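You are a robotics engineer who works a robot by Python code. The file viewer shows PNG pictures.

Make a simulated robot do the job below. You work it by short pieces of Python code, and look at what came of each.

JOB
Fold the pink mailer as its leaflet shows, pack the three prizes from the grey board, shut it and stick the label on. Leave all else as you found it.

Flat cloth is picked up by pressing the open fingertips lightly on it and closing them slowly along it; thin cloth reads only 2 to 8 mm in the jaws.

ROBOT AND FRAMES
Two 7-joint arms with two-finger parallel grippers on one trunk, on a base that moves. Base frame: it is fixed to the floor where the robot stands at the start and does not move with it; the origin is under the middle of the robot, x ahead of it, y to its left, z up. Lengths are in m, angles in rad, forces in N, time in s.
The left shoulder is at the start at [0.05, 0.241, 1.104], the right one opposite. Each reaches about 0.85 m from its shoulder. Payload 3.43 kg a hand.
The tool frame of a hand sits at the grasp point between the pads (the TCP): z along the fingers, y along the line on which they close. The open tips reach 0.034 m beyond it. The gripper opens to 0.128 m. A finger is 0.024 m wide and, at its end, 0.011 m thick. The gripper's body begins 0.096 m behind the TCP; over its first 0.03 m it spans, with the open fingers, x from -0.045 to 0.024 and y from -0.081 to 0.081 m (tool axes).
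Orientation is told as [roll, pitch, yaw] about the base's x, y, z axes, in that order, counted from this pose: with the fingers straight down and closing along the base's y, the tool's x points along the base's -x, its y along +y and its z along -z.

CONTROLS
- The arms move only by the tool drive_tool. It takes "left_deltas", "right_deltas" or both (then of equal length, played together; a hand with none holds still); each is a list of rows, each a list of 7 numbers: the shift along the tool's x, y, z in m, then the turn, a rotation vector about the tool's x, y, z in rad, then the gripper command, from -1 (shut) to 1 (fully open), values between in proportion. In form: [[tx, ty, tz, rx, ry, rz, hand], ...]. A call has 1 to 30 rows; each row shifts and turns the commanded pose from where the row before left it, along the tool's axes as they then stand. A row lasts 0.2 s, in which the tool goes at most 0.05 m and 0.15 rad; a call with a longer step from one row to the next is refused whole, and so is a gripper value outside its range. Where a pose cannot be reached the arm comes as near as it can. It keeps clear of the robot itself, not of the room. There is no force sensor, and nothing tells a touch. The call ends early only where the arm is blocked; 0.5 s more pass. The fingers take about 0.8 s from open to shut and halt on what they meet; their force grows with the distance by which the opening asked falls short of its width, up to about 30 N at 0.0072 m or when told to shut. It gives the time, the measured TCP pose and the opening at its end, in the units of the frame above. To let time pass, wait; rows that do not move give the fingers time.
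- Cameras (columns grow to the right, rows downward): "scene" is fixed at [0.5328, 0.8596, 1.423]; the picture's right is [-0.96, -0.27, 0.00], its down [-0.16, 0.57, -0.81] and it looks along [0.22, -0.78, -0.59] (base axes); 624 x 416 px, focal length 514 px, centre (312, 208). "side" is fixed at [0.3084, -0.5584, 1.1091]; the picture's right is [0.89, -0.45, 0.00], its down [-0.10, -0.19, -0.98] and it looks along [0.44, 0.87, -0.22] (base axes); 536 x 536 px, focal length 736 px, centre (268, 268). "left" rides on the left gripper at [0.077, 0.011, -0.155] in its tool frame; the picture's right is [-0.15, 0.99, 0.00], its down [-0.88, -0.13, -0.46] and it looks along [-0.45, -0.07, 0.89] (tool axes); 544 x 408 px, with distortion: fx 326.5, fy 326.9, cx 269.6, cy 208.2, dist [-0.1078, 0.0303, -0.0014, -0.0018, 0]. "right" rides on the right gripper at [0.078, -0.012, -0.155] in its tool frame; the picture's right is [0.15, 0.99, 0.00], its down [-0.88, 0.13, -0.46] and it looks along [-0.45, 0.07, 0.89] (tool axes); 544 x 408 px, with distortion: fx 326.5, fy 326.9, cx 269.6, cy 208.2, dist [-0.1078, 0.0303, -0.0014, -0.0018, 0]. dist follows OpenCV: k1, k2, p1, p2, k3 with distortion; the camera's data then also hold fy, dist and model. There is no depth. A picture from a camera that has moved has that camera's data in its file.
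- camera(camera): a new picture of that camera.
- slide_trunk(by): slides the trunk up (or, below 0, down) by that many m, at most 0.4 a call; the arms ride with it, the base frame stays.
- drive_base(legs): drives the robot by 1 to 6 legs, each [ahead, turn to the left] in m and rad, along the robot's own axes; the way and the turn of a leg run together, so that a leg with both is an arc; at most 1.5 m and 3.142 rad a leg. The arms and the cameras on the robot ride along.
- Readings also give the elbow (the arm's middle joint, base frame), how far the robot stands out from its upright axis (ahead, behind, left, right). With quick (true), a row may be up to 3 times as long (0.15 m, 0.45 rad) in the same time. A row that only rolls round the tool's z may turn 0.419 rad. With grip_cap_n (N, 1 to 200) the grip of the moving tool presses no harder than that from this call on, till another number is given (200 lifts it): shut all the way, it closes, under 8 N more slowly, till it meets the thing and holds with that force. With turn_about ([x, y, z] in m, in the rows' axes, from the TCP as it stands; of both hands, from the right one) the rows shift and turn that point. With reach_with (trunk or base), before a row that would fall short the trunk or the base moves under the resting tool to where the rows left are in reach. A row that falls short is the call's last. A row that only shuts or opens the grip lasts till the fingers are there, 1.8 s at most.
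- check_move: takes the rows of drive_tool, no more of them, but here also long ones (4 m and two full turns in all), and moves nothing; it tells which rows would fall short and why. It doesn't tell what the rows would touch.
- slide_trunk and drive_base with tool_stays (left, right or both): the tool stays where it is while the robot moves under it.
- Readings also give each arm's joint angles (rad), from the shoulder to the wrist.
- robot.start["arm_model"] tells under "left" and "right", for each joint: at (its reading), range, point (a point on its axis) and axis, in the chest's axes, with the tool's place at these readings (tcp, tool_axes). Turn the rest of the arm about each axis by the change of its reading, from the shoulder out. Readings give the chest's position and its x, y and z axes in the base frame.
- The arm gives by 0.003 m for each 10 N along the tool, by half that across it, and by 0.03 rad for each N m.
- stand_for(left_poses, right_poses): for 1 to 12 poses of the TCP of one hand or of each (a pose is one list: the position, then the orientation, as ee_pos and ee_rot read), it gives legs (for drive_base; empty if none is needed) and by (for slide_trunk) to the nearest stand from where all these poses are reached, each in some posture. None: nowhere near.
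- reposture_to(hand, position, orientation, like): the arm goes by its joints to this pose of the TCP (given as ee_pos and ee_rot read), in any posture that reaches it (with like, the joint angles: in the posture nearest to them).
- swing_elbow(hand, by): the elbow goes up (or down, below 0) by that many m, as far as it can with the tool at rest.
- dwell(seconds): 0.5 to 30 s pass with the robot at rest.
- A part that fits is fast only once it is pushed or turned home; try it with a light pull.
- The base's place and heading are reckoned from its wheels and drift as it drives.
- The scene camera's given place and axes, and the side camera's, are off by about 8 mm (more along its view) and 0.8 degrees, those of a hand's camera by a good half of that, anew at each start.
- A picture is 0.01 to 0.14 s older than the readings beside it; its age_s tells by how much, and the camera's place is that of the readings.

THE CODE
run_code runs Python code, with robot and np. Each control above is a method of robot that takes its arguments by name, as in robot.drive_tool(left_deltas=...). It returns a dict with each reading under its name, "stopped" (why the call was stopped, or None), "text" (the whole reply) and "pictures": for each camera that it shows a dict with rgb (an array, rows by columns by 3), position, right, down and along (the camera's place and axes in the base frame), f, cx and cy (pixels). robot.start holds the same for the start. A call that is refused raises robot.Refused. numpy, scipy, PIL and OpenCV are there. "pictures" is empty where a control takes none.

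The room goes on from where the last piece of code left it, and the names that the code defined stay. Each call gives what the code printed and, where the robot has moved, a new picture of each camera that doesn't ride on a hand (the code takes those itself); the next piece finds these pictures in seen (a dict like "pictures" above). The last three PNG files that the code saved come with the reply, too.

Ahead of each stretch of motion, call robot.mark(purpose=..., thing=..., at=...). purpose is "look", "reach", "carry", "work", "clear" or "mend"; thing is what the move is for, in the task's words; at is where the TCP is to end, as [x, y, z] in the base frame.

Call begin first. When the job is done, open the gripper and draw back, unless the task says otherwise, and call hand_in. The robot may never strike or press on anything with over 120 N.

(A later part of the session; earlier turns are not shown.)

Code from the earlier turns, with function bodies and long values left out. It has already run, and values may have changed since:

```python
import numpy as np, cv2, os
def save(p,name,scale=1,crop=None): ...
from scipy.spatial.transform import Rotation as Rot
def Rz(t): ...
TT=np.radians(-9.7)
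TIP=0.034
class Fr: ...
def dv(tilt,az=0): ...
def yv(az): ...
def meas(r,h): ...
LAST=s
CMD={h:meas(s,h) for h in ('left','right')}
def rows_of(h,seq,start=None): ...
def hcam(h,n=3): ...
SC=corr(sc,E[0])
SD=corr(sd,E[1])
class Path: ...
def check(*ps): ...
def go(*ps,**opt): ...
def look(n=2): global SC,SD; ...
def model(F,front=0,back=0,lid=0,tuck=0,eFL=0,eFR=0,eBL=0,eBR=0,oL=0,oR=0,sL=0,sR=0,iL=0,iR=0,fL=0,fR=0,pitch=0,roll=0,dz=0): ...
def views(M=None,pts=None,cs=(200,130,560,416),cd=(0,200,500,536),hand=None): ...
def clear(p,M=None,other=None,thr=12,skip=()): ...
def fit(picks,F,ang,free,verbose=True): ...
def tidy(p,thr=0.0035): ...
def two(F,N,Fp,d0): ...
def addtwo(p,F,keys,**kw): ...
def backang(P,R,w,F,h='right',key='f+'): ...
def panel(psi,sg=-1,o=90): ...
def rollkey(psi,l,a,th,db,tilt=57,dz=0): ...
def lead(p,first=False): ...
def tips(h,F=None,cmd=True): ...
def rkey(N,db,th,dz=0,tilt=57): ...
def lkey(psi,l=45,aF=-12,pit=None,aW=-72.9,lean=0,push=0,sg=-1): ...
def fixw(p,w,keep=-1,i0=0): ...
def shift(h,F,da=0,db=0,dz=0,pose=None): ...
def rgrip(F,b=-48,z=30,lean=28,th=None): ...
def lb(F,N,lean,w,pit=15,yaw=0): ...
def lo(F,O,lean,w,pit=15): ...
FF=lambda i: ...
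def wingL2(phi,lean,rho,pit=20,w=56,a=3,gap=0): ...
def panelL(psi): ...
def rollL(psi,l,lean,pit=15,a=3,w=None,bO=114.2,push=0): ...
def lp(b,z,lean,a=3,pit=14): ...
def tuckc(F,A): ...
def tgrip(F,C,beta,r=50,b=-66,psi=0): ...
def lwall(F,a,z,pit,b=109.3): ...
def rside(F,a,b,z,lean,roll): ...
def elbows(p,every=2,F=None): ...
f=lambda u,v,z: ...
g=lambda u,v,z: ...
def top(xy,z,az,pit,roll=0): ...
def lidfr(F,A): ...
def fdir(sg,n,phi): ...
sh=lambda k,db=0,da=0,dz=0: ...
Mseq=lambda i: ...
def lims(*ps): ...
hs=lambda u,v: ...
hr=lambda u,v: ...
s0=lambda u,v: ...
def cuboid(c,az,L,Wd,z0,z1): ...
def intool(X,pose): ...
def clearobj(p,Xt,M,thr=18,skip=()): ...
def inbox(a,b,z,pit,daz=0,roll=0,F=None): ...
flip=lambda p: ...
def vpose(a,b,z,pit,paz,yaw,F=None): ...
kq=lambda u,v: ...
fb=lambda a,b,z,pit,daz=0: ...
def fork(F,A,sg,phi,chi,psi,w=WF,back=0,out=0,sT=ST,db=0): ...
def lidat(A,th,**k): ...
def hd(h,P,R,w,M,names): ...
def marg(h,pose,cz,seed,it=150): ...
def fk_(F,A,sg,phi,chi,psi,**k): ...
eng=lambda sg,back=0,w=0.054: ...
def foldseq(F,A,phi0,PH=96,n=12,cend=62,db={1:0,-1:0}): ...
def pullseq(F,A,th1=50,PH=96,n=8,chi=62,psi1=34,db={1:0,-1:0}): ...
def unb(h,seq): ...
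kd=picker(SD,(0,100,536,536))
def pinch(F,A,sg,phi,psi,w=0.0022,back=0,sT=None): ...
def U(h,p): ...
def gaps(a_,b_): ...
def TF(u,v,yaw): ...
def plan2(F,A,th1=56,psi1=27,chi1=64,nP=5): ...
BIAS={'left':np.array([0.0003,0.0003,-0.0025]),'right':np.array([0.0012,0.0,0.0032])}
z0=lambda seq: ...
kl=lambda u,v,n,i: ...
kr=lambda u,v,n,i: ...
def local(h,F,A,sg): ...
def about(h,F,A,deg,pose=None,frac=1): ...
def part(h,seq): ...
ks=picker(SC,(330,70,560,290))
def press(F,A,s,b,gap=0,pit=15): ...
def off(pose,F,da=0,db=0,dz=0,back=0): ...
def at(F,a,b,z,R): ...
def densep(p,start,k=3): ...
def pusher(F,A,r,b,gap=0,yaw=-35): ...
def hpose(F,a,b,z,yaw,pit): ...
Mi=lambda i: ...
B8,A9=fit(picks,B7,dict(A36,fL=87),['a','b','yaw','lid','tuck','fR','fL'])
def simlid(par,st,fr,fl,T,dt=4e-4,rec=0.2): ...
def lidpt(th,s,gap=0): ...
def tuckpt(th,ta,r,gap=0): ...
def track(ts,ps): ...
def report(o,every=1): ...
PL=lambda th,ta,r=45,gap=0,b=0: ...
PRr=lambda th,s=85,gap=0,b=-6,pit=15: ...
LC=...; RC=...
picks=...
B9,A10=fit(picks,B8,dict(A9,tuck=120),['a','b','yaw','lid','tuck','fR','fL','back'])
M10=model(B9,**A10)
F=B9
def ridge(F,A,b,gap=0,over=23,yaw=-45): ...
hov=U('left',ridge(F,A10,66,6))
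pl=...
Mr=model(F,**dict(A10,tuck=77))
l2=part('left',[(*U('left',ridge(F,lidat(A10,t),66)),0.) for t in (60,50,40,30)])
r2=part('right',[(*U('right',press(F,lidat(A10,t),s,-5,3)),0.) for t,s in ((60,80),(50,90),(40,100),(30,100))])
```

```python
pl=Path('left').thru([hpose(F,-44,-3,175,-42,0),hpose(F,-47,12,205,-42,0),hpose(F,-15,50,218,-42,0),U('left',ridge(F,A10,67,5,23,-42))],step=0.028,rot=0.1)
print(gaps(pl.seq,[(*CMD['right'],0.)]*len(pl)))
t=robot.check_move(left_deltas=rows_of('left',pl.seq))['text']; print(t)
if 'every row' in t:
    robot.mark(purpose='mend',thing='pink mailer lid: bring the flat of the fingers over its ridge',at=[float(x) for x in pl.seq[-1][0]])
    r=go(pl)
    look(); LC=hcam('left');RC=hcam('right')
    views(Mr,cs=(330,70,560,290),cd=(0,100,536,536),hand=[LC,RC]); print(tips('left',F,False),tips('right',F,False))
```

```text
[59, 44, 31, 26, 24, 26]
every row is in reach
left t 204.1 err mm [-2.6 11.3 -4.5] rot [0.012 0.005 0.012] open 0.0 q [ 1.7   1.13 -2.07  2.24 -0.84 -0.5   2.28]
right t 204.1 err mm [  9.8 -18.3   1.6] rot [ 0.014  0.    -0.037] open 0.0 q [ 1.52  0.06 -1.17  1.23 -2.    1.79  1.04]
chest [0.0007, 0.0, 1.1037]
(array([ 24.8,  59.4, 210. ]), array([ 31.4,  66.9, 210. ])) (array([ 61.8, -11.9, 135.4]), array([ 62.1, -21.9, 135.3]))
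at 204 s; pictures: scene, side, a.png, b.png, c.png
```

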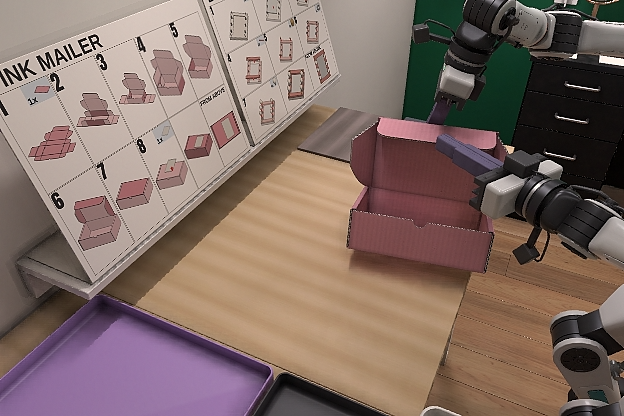

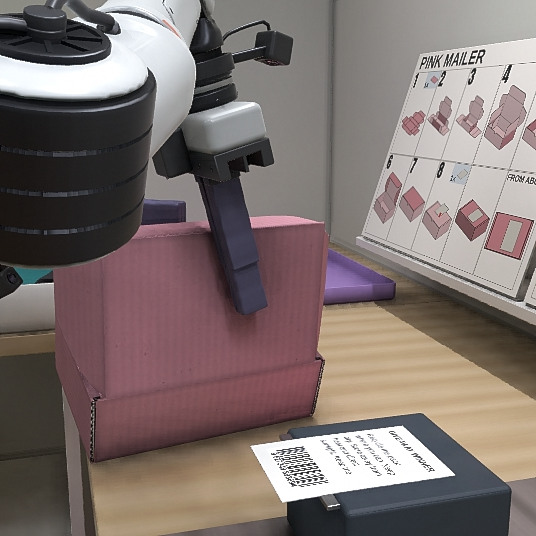

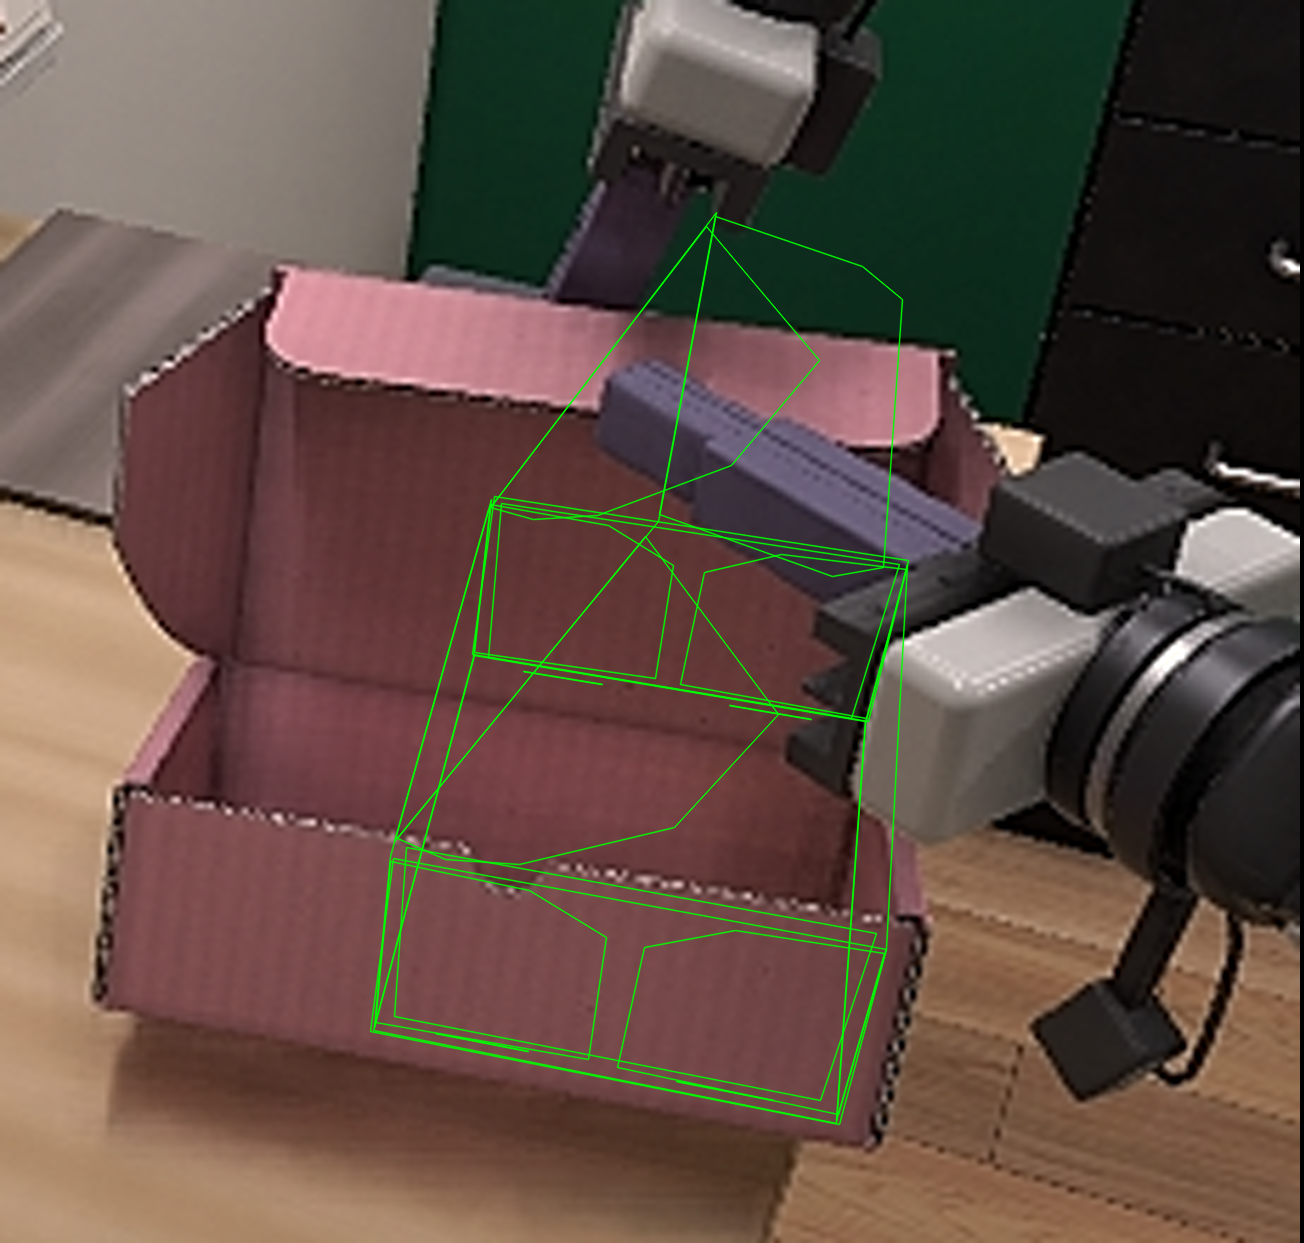

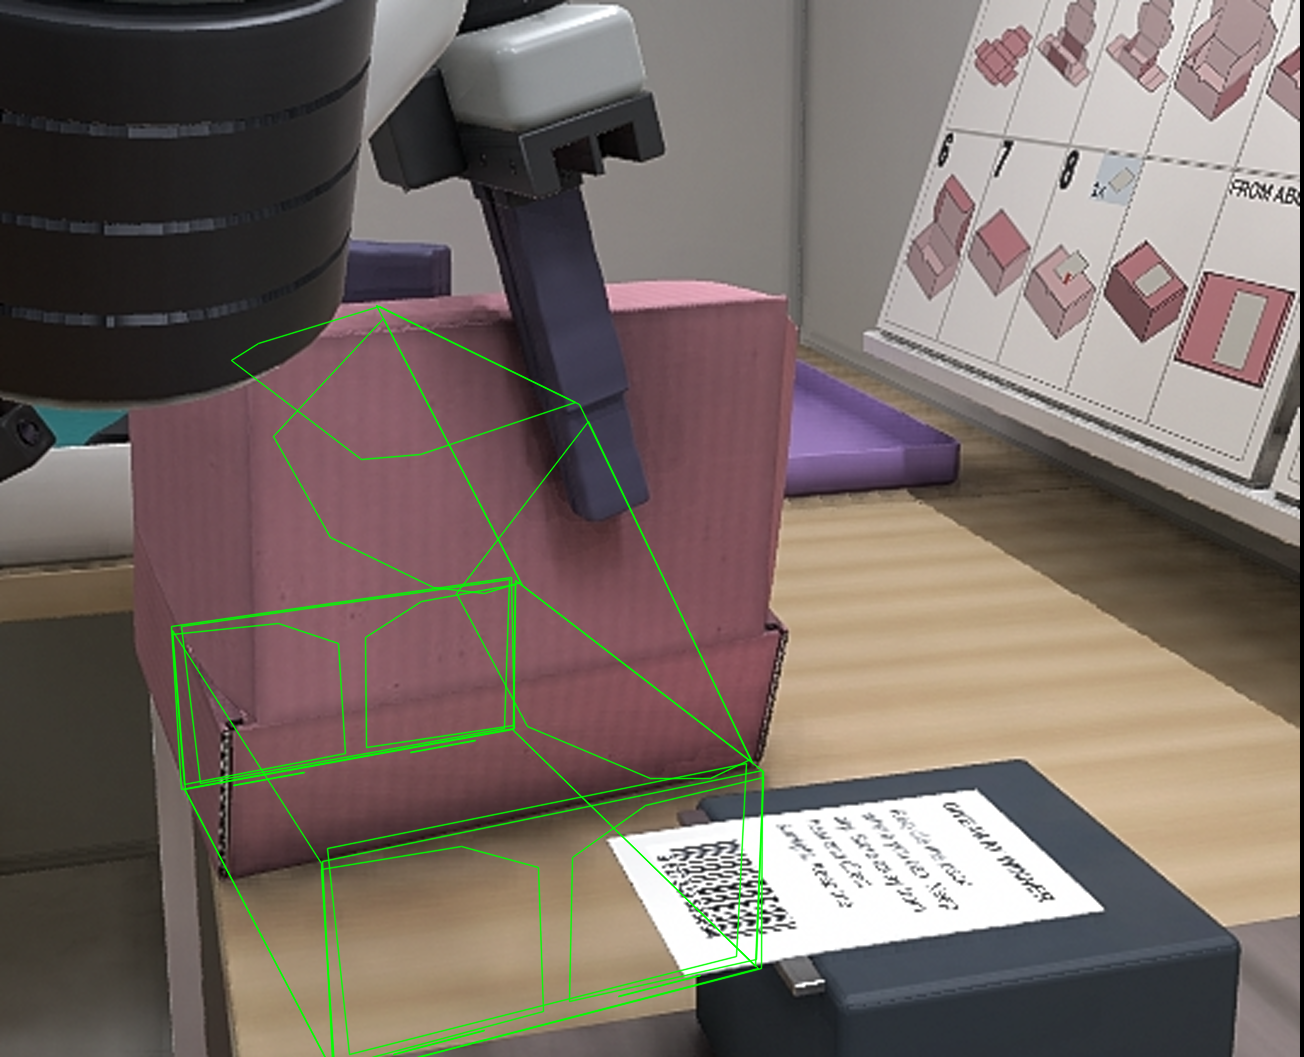

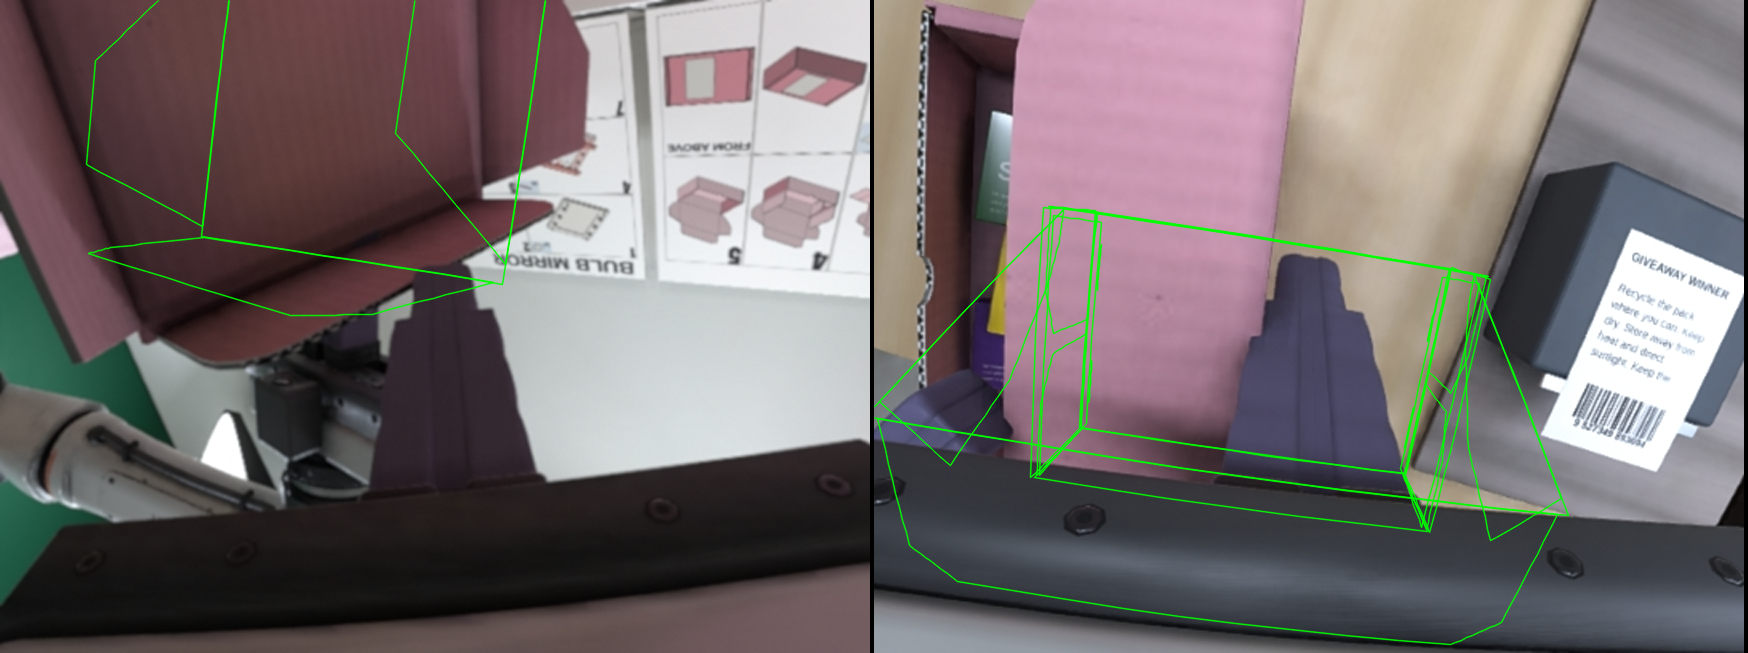

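```python
print(r['text'])
S0,D0=SC,SD
look(); LC=hcam('left');RC=hcam('right')
print(np.abs(SC['rgb'].astype(int)-S0['rgb']).mean(),np.abs(SD['rgb'].astype(int)-D0['rgb']).mean())
views(None,cs=(330,70,560,290),cd=(0,100,536,536),hand=[LC,RC])
```

```text
time_s: 204.1
left_ee_pos: [0.5127, 0.1096, 1.0126]
left_ee_rot: [0.464, -1.558, -1.201]
left_opening: 0.0
left_joint angles: [1.705, 1.131, -2.068, 2.238, -0.843, -0.496, 2.285]
left_elbow: [0.1967, 0.5147, 1.1144]
right_ee_pos: [0.5617, 0.0057, 0.9704]
right_ee_rot: [-0.014, 0.262, -3.136]
right_opening: 0.0
right_joint angles: [1.52, 0.065, -1.168, 1.23, -1.995, 1.792, 1.045]
right_elbow: [0.3602, -0.2418, 1.0974]
left joints allow a turn about the tool's z of: [5.585, -3.491]
trunk travel left (down, up): [-0.273, 0.128]
robot x, y, heading: [-0.0015, 0.0005, 0.002]
stands out: [0.613, 0.28, 0.581, 0.313]
chest position: [0.0007, 0.0, 1.1037]
chest axes: [[1.0, 0.0, 0.0002], [0.0, 1.0, 0.0001], [-0.0002, -0.0001, 1.0]]
0.5867734529092702 0.6072482735575853
at 204 s; pictures: a.png, b.png, c.png
```

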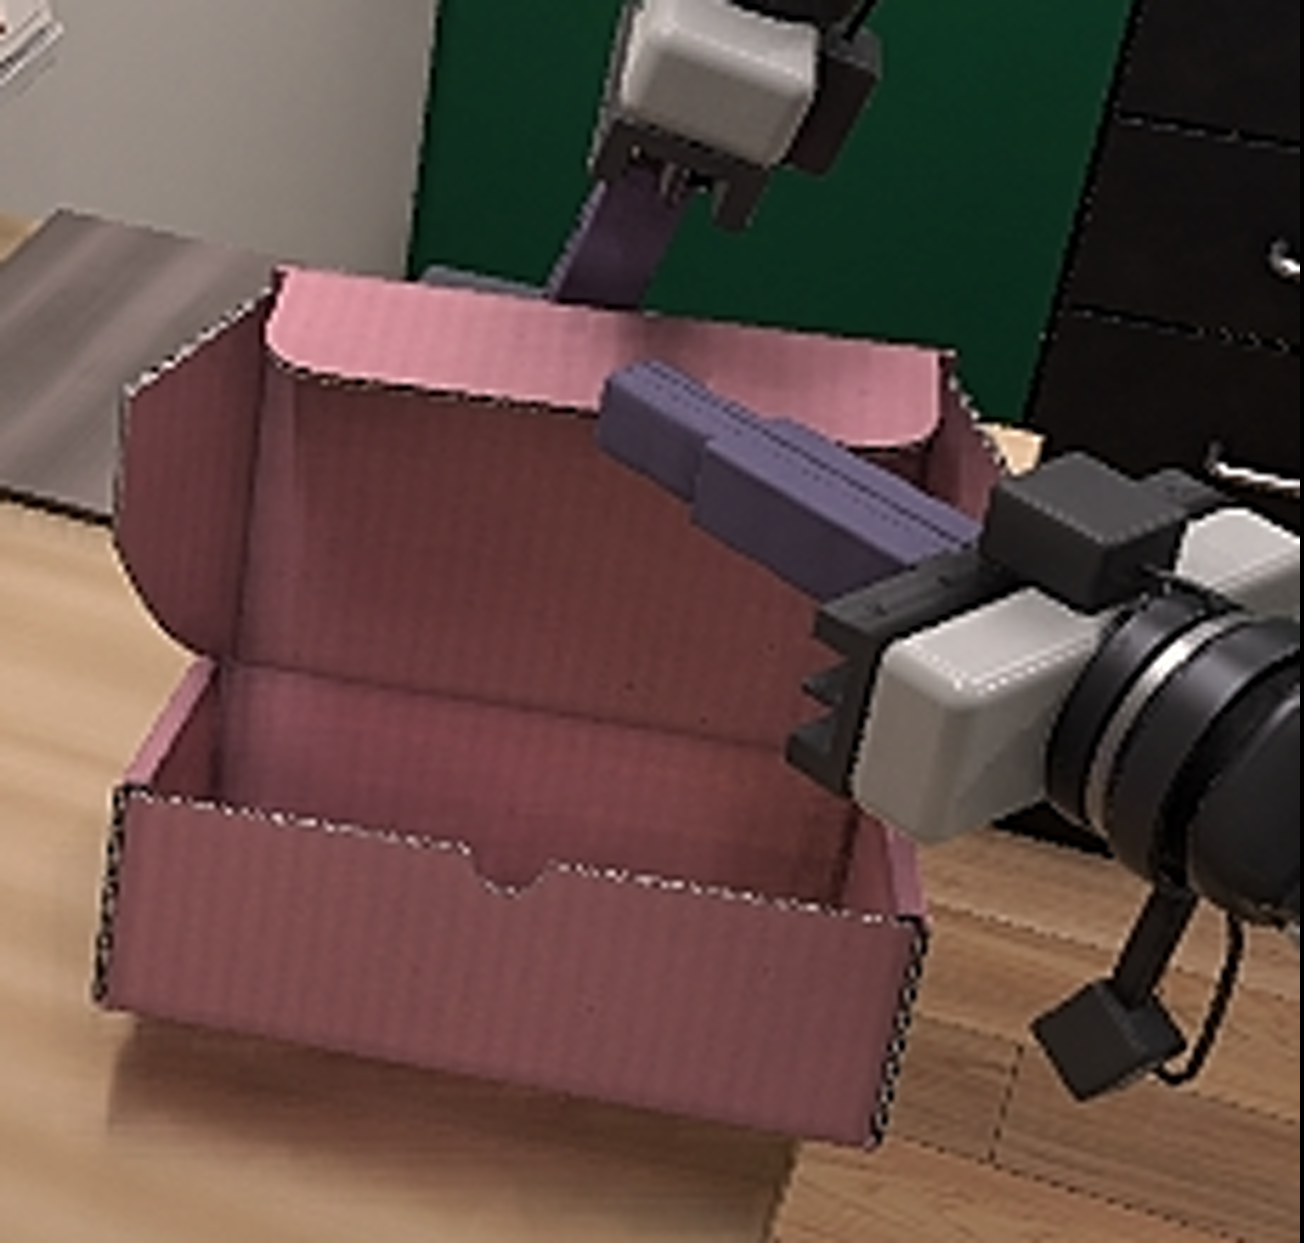

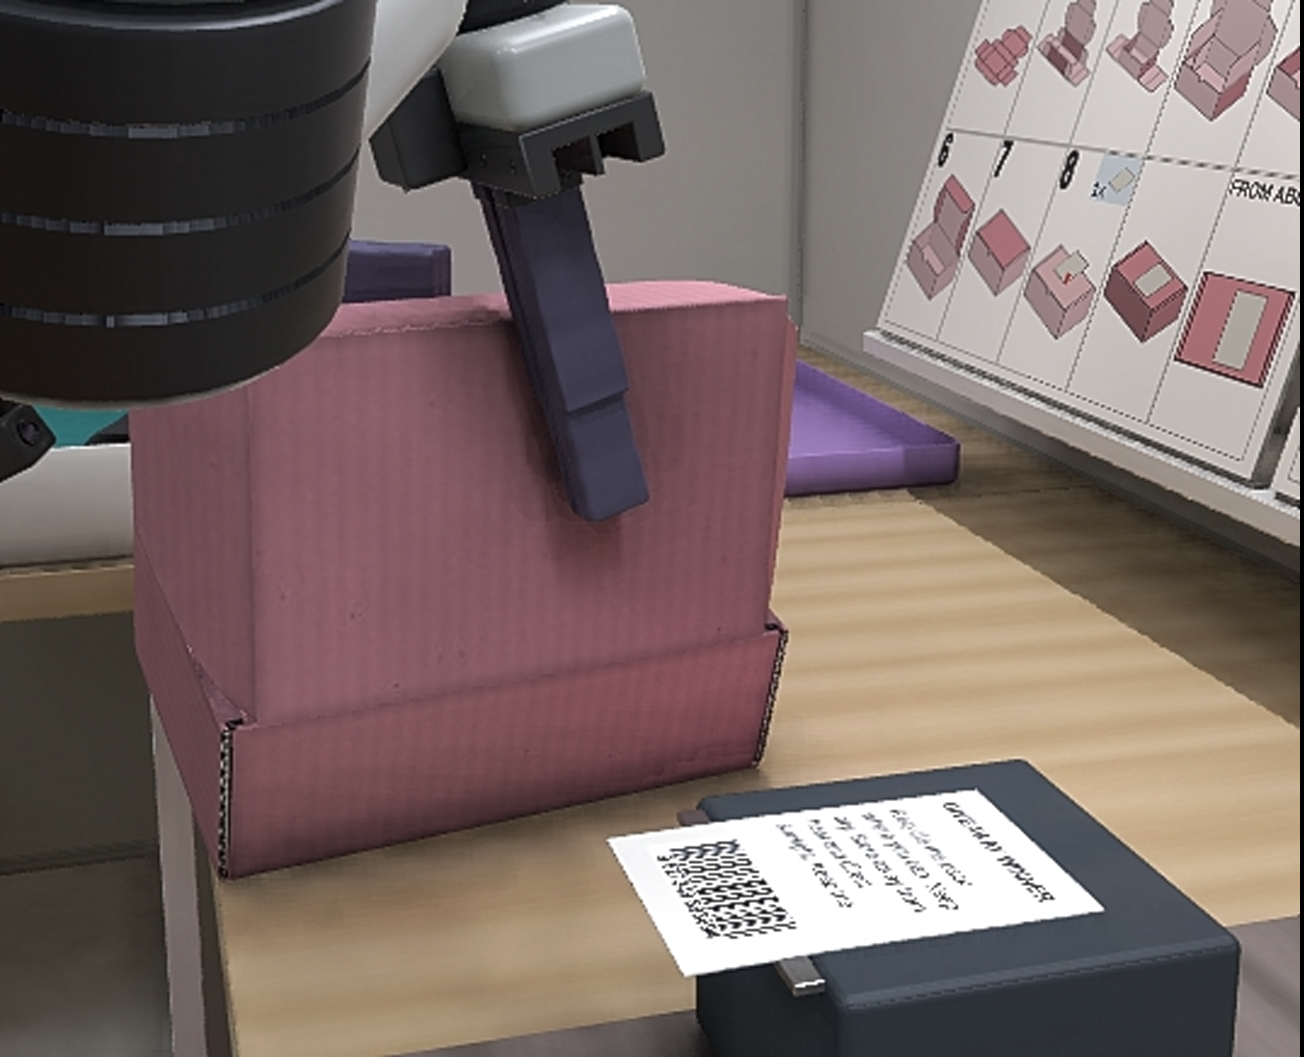

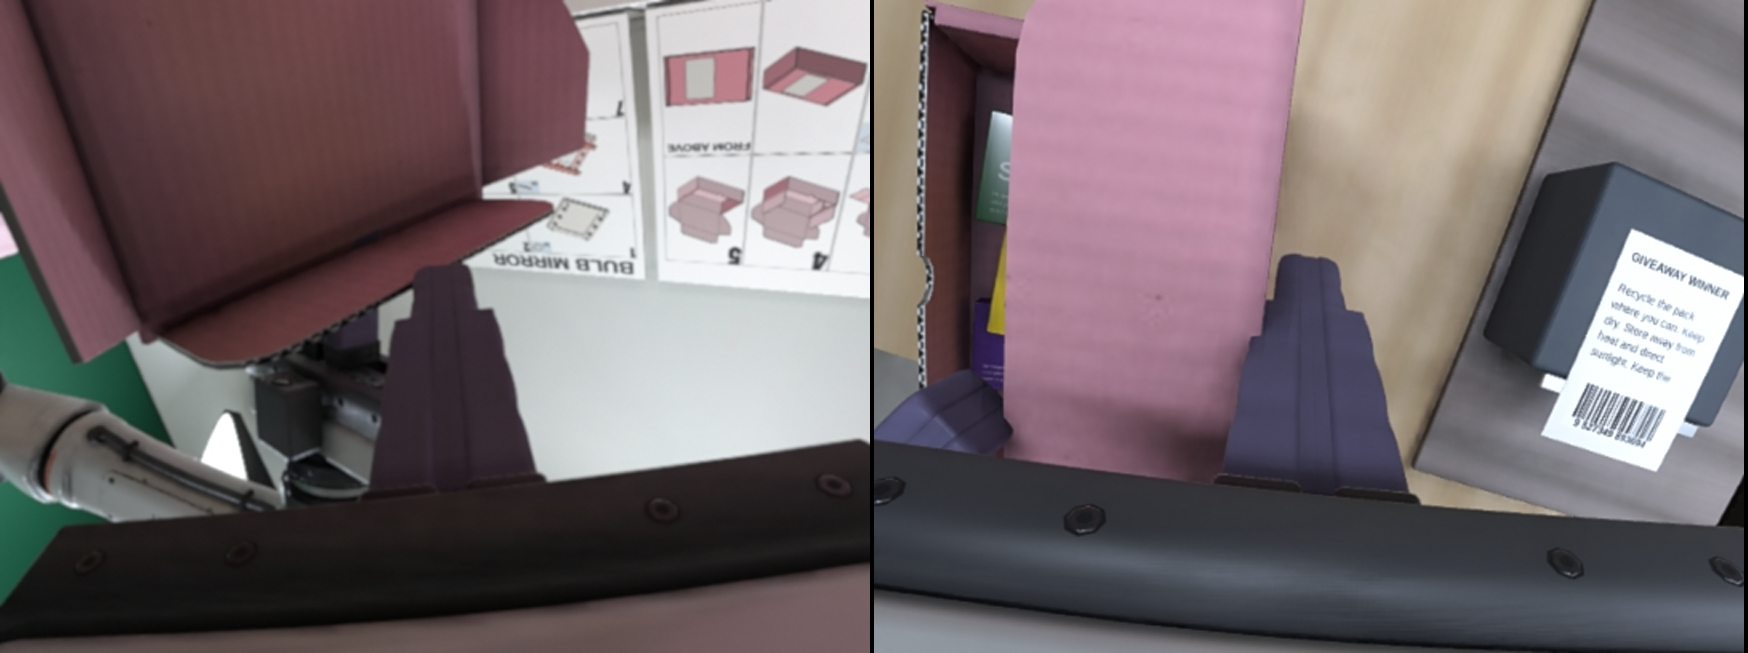

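```python
picks=[ks(118,788,'oL',3),ks(97,1002,'oL',0),ks(925,920,'oR',3),ks(876,1145,'oR',0),ks(278,268,'lid',2),ks(953,353,'lid',3),ks(125,395,'fL',4),ks(233,662,'lid',1),
 kd(224,722,'oR',2),kd(222,879,'oR',1),kd(786,628,'oL',2),kd(760,765,'oL',1),kd(786,297,'lid',2),kd(255,725,'lid',0),
 kr(925,6,'oL',3),kl(148,340,'lid',3),kl(483,192,'lid',2),kl(77,360,'fR',4),kl(585,150,'fL',4),kl(225,367,'tuck',4),kl(555,207,'tuck',3),ks(320,375,'tuck',3),ks(875,443,'tuck',4)]
G0=Fr(np.array([0.54,0.08,0.8022]),np.radians(-90))
B10,A11=fit(picks,G0,dict(A10,tuck=80,pitch=-10,dz=12,roll=0),['a','b','yaw','lid','tuck','fR','fL','back','pitch','dz','roll'])
print('theta',180-A11['back']-A11['lid'], B10.c@Rz(TT), np.degrees(B10.th))
M11=model(B10,**A11)
views(M11,cs=(330,70,560,290),cd=(0,100,536,536),hand=[LC,RC])
for n in ('oL','oR'): print(n,np.round(M11[n][:2]@Rz(TT),4))
for n in ('lid','tuck'): print(n,np.round([B10.inv(p) for p in M11[n]]))
print(tips('left',B10,False),tips('right',B10,False),tips('left',B10,True),tips('right',B10,True))
```

```text
{'a': -41.4, 'b': 6.4, 'yaw': 0.6, 'lid': 12.3, 'tuck': 96.4, 'fR': 65.3, 'fL': 55.6, 'back': 88.2, 'pitch': -16.1, 'dz': 19.5, 'roll': -0.3} res px [ 2.   1.7  0.2  0.5  0.6  1.3  1.   1.4  3.3  1.2  1.   1.7  1.   1.2  1.6  8.   3.3  0.8  3.8 23.1  1.8  4.1  3.6]
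theta 79.48784015388947 [0.5181 0.2117 0.8022] -89.36084557813561
oL [[0.6162 0.3009 0.8402]
 [0.6412 0.1638 0.8   ]]
oR [[0.3949 0.2602 0.8414]
 [0.4199 0.1231 0.8011]]
lid [[  90. -102.   65.]
 [  89.  103.   64.]
 [ 103.  104.  203.]
 [ 103. -101.  204.]
 [  90. -102.   65.]]
tuck [[103. -98. 204.]
 [103. 100. 203.]
 [ 53. 100. 202.]
 [ 39.  86. 202.]
 [ 39. -84. 203.]
 [ 53. -98. 203.]
 [103. -98. 204.]]
(array([ 38.2, -12.3, 210. ]), array([ 30.9,  -5.5, 210. ])) (array([110.4,  22.8, 135.4]), array([120.4,  22.8, 135.3])) (array([ 49.8, -10.1, 214.9]), array([ 42.5,  -3.2, 214.9])) (array([ 92.1,  13. , 133.8]), array([102.1,  13.4, 133.8]))
at 204 s; pictures: a.png, b.png, c.png
```

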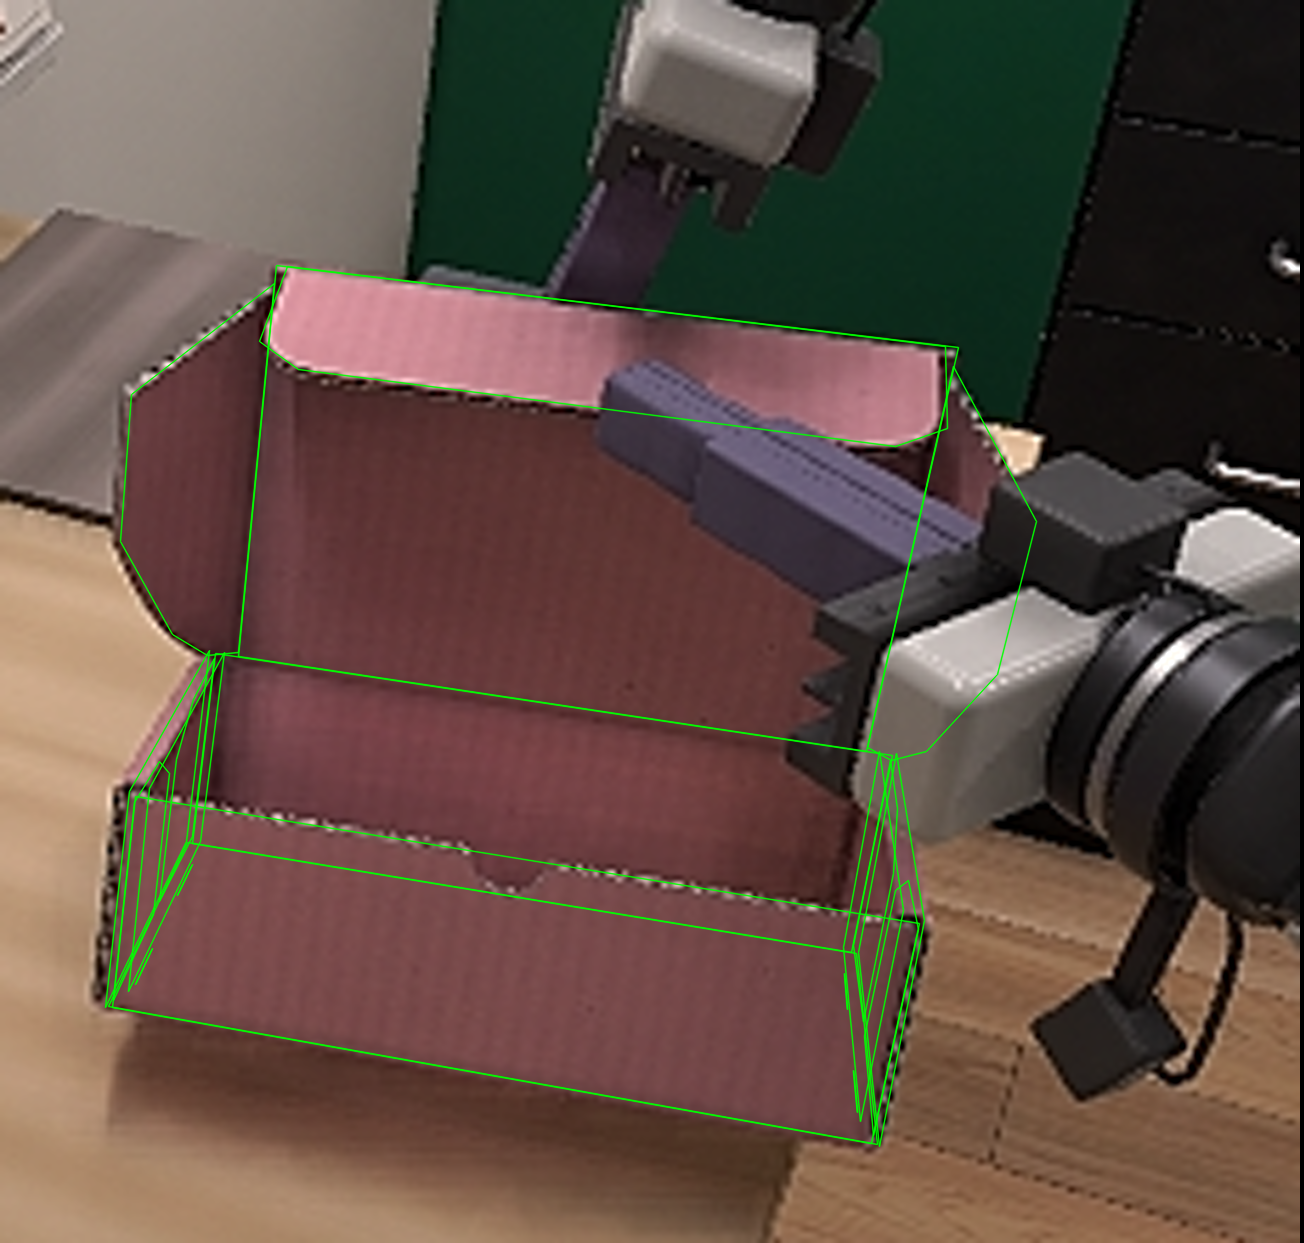

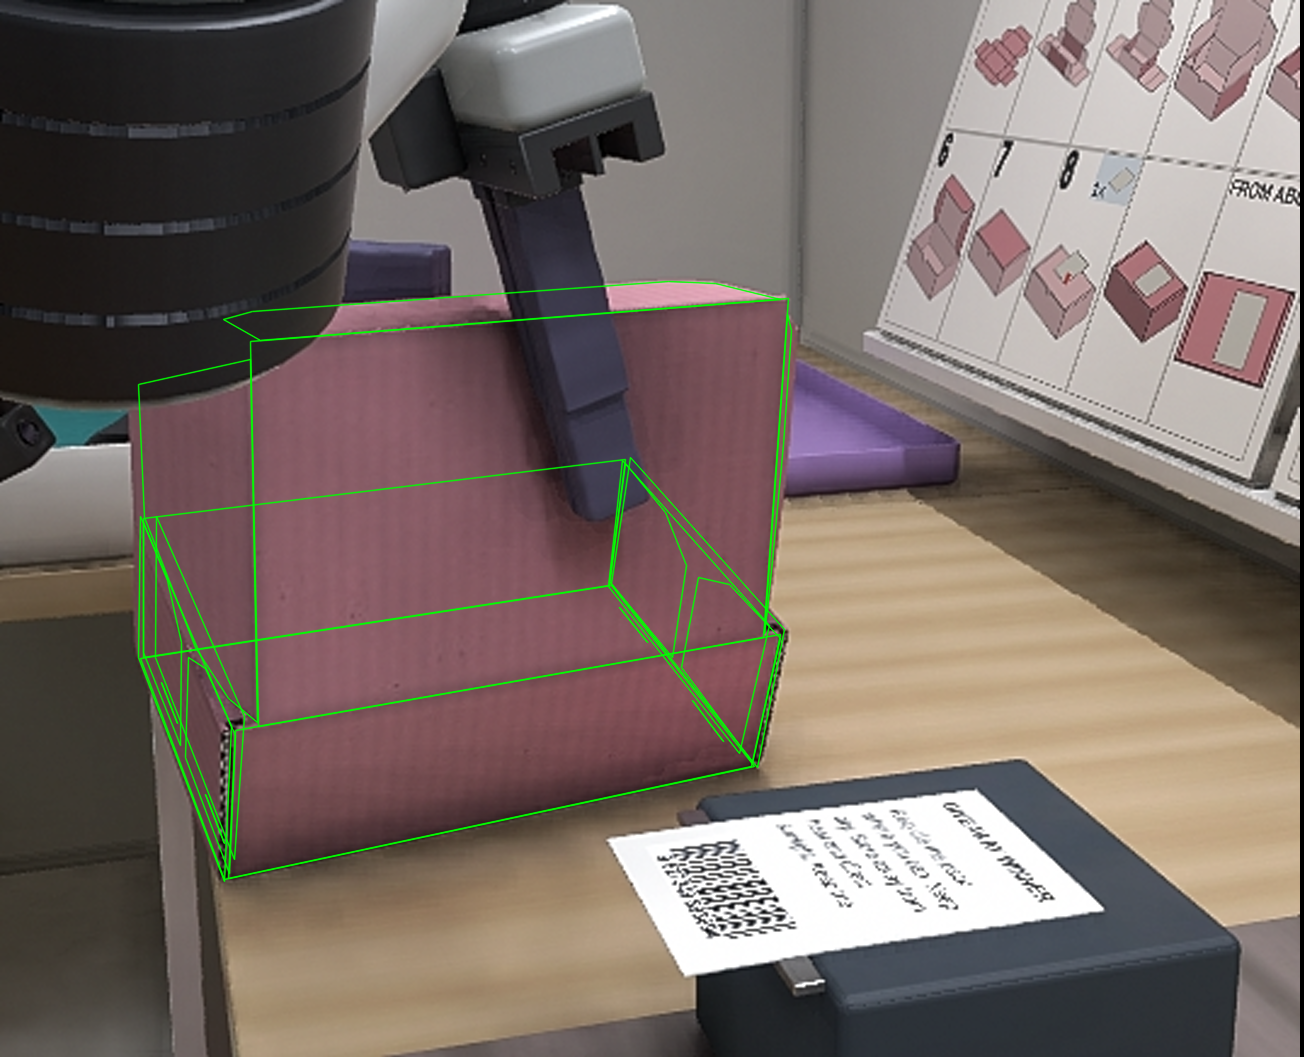

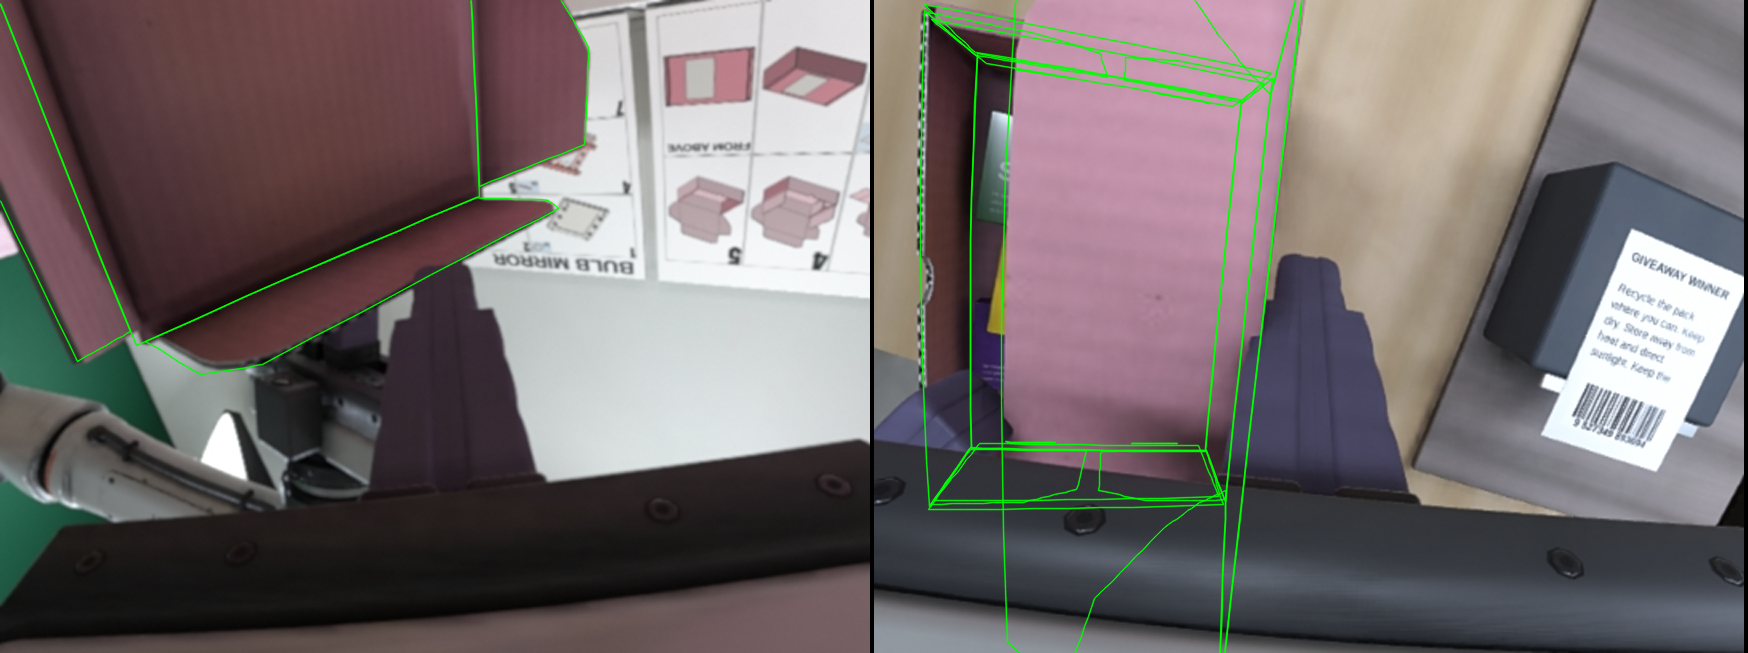

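```python
BIAS['left']=np.array([0.,0.,-0.003]); BIAS['right']=np.array([0.0005,-0.001,0.0027])
def eased(h,f):
    P,R=meas(LAST,h); Pc,Rc=CMD[h]; rv=Rot.from_matrix(R@Rc.T).as_rotvec()-(np.array([0.006,-0.002,-0.002]) if h=='left' else np.array([0,-0.015,0]))
    return (Pc+(1-f)*(P-BIAS[h]-Pc),Rot.from_rotvec((1-f)*rv).as_matrix()@Rc)
m0={h:meas(LAST,h) for h in ('left','right')}
pl=Path('left').to(eased('left',0.18),n=3); pr=Path('right').to(eased('right',0.18),n=3)
robot.mark(purpose='mend',thing='pink mailer: ease the squeeze on its tuck',at=[float(x) for x in pl.seq[-1][0]])
r=go(pl,pr)
for h in m0: print(h,'moved',np.round((meas(LAST,h)[0]-m0[h][0])*1000,1))
look(); LC=hcam('left');RC=hcam('right')
views(M11,cs=(330,70,560,290),cd=(0,100,536,536),hand=[LC,RC]); print(tips('left',B10,False),tips('right',B10,False))
```

```text
left t 205.1 err mm [ 0.3  5.3 -3.3] rot [ 0.01  -0.     0.012] open 0.0 q [ 1.72  1.13 -2.09  2.24 -0.84 -0.51  2.28]
right t 205.1 err mm [ 0.2 -5.6  1.2] rot [ 0.013 -0.01  -0.004] open 0.0 q [ 1.52  0.08 -1.17  1.25 -1.99  1.78  1.05]
chest [-0.0008, -0.0011, 1.1061]
left moved [0.8 3.3 0. ]
right moved [-2.  -1.5 -1.3]
(array([ 34.6, -11.2, 209.9]), array([ 27.2,  -4.5, 210. ])) (array([111.5,  20.7, 134.2]), array([121.5,  20.7, 133.9]))
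at 205 s; pictures: scene, side, a.png, b.png, c.png
```

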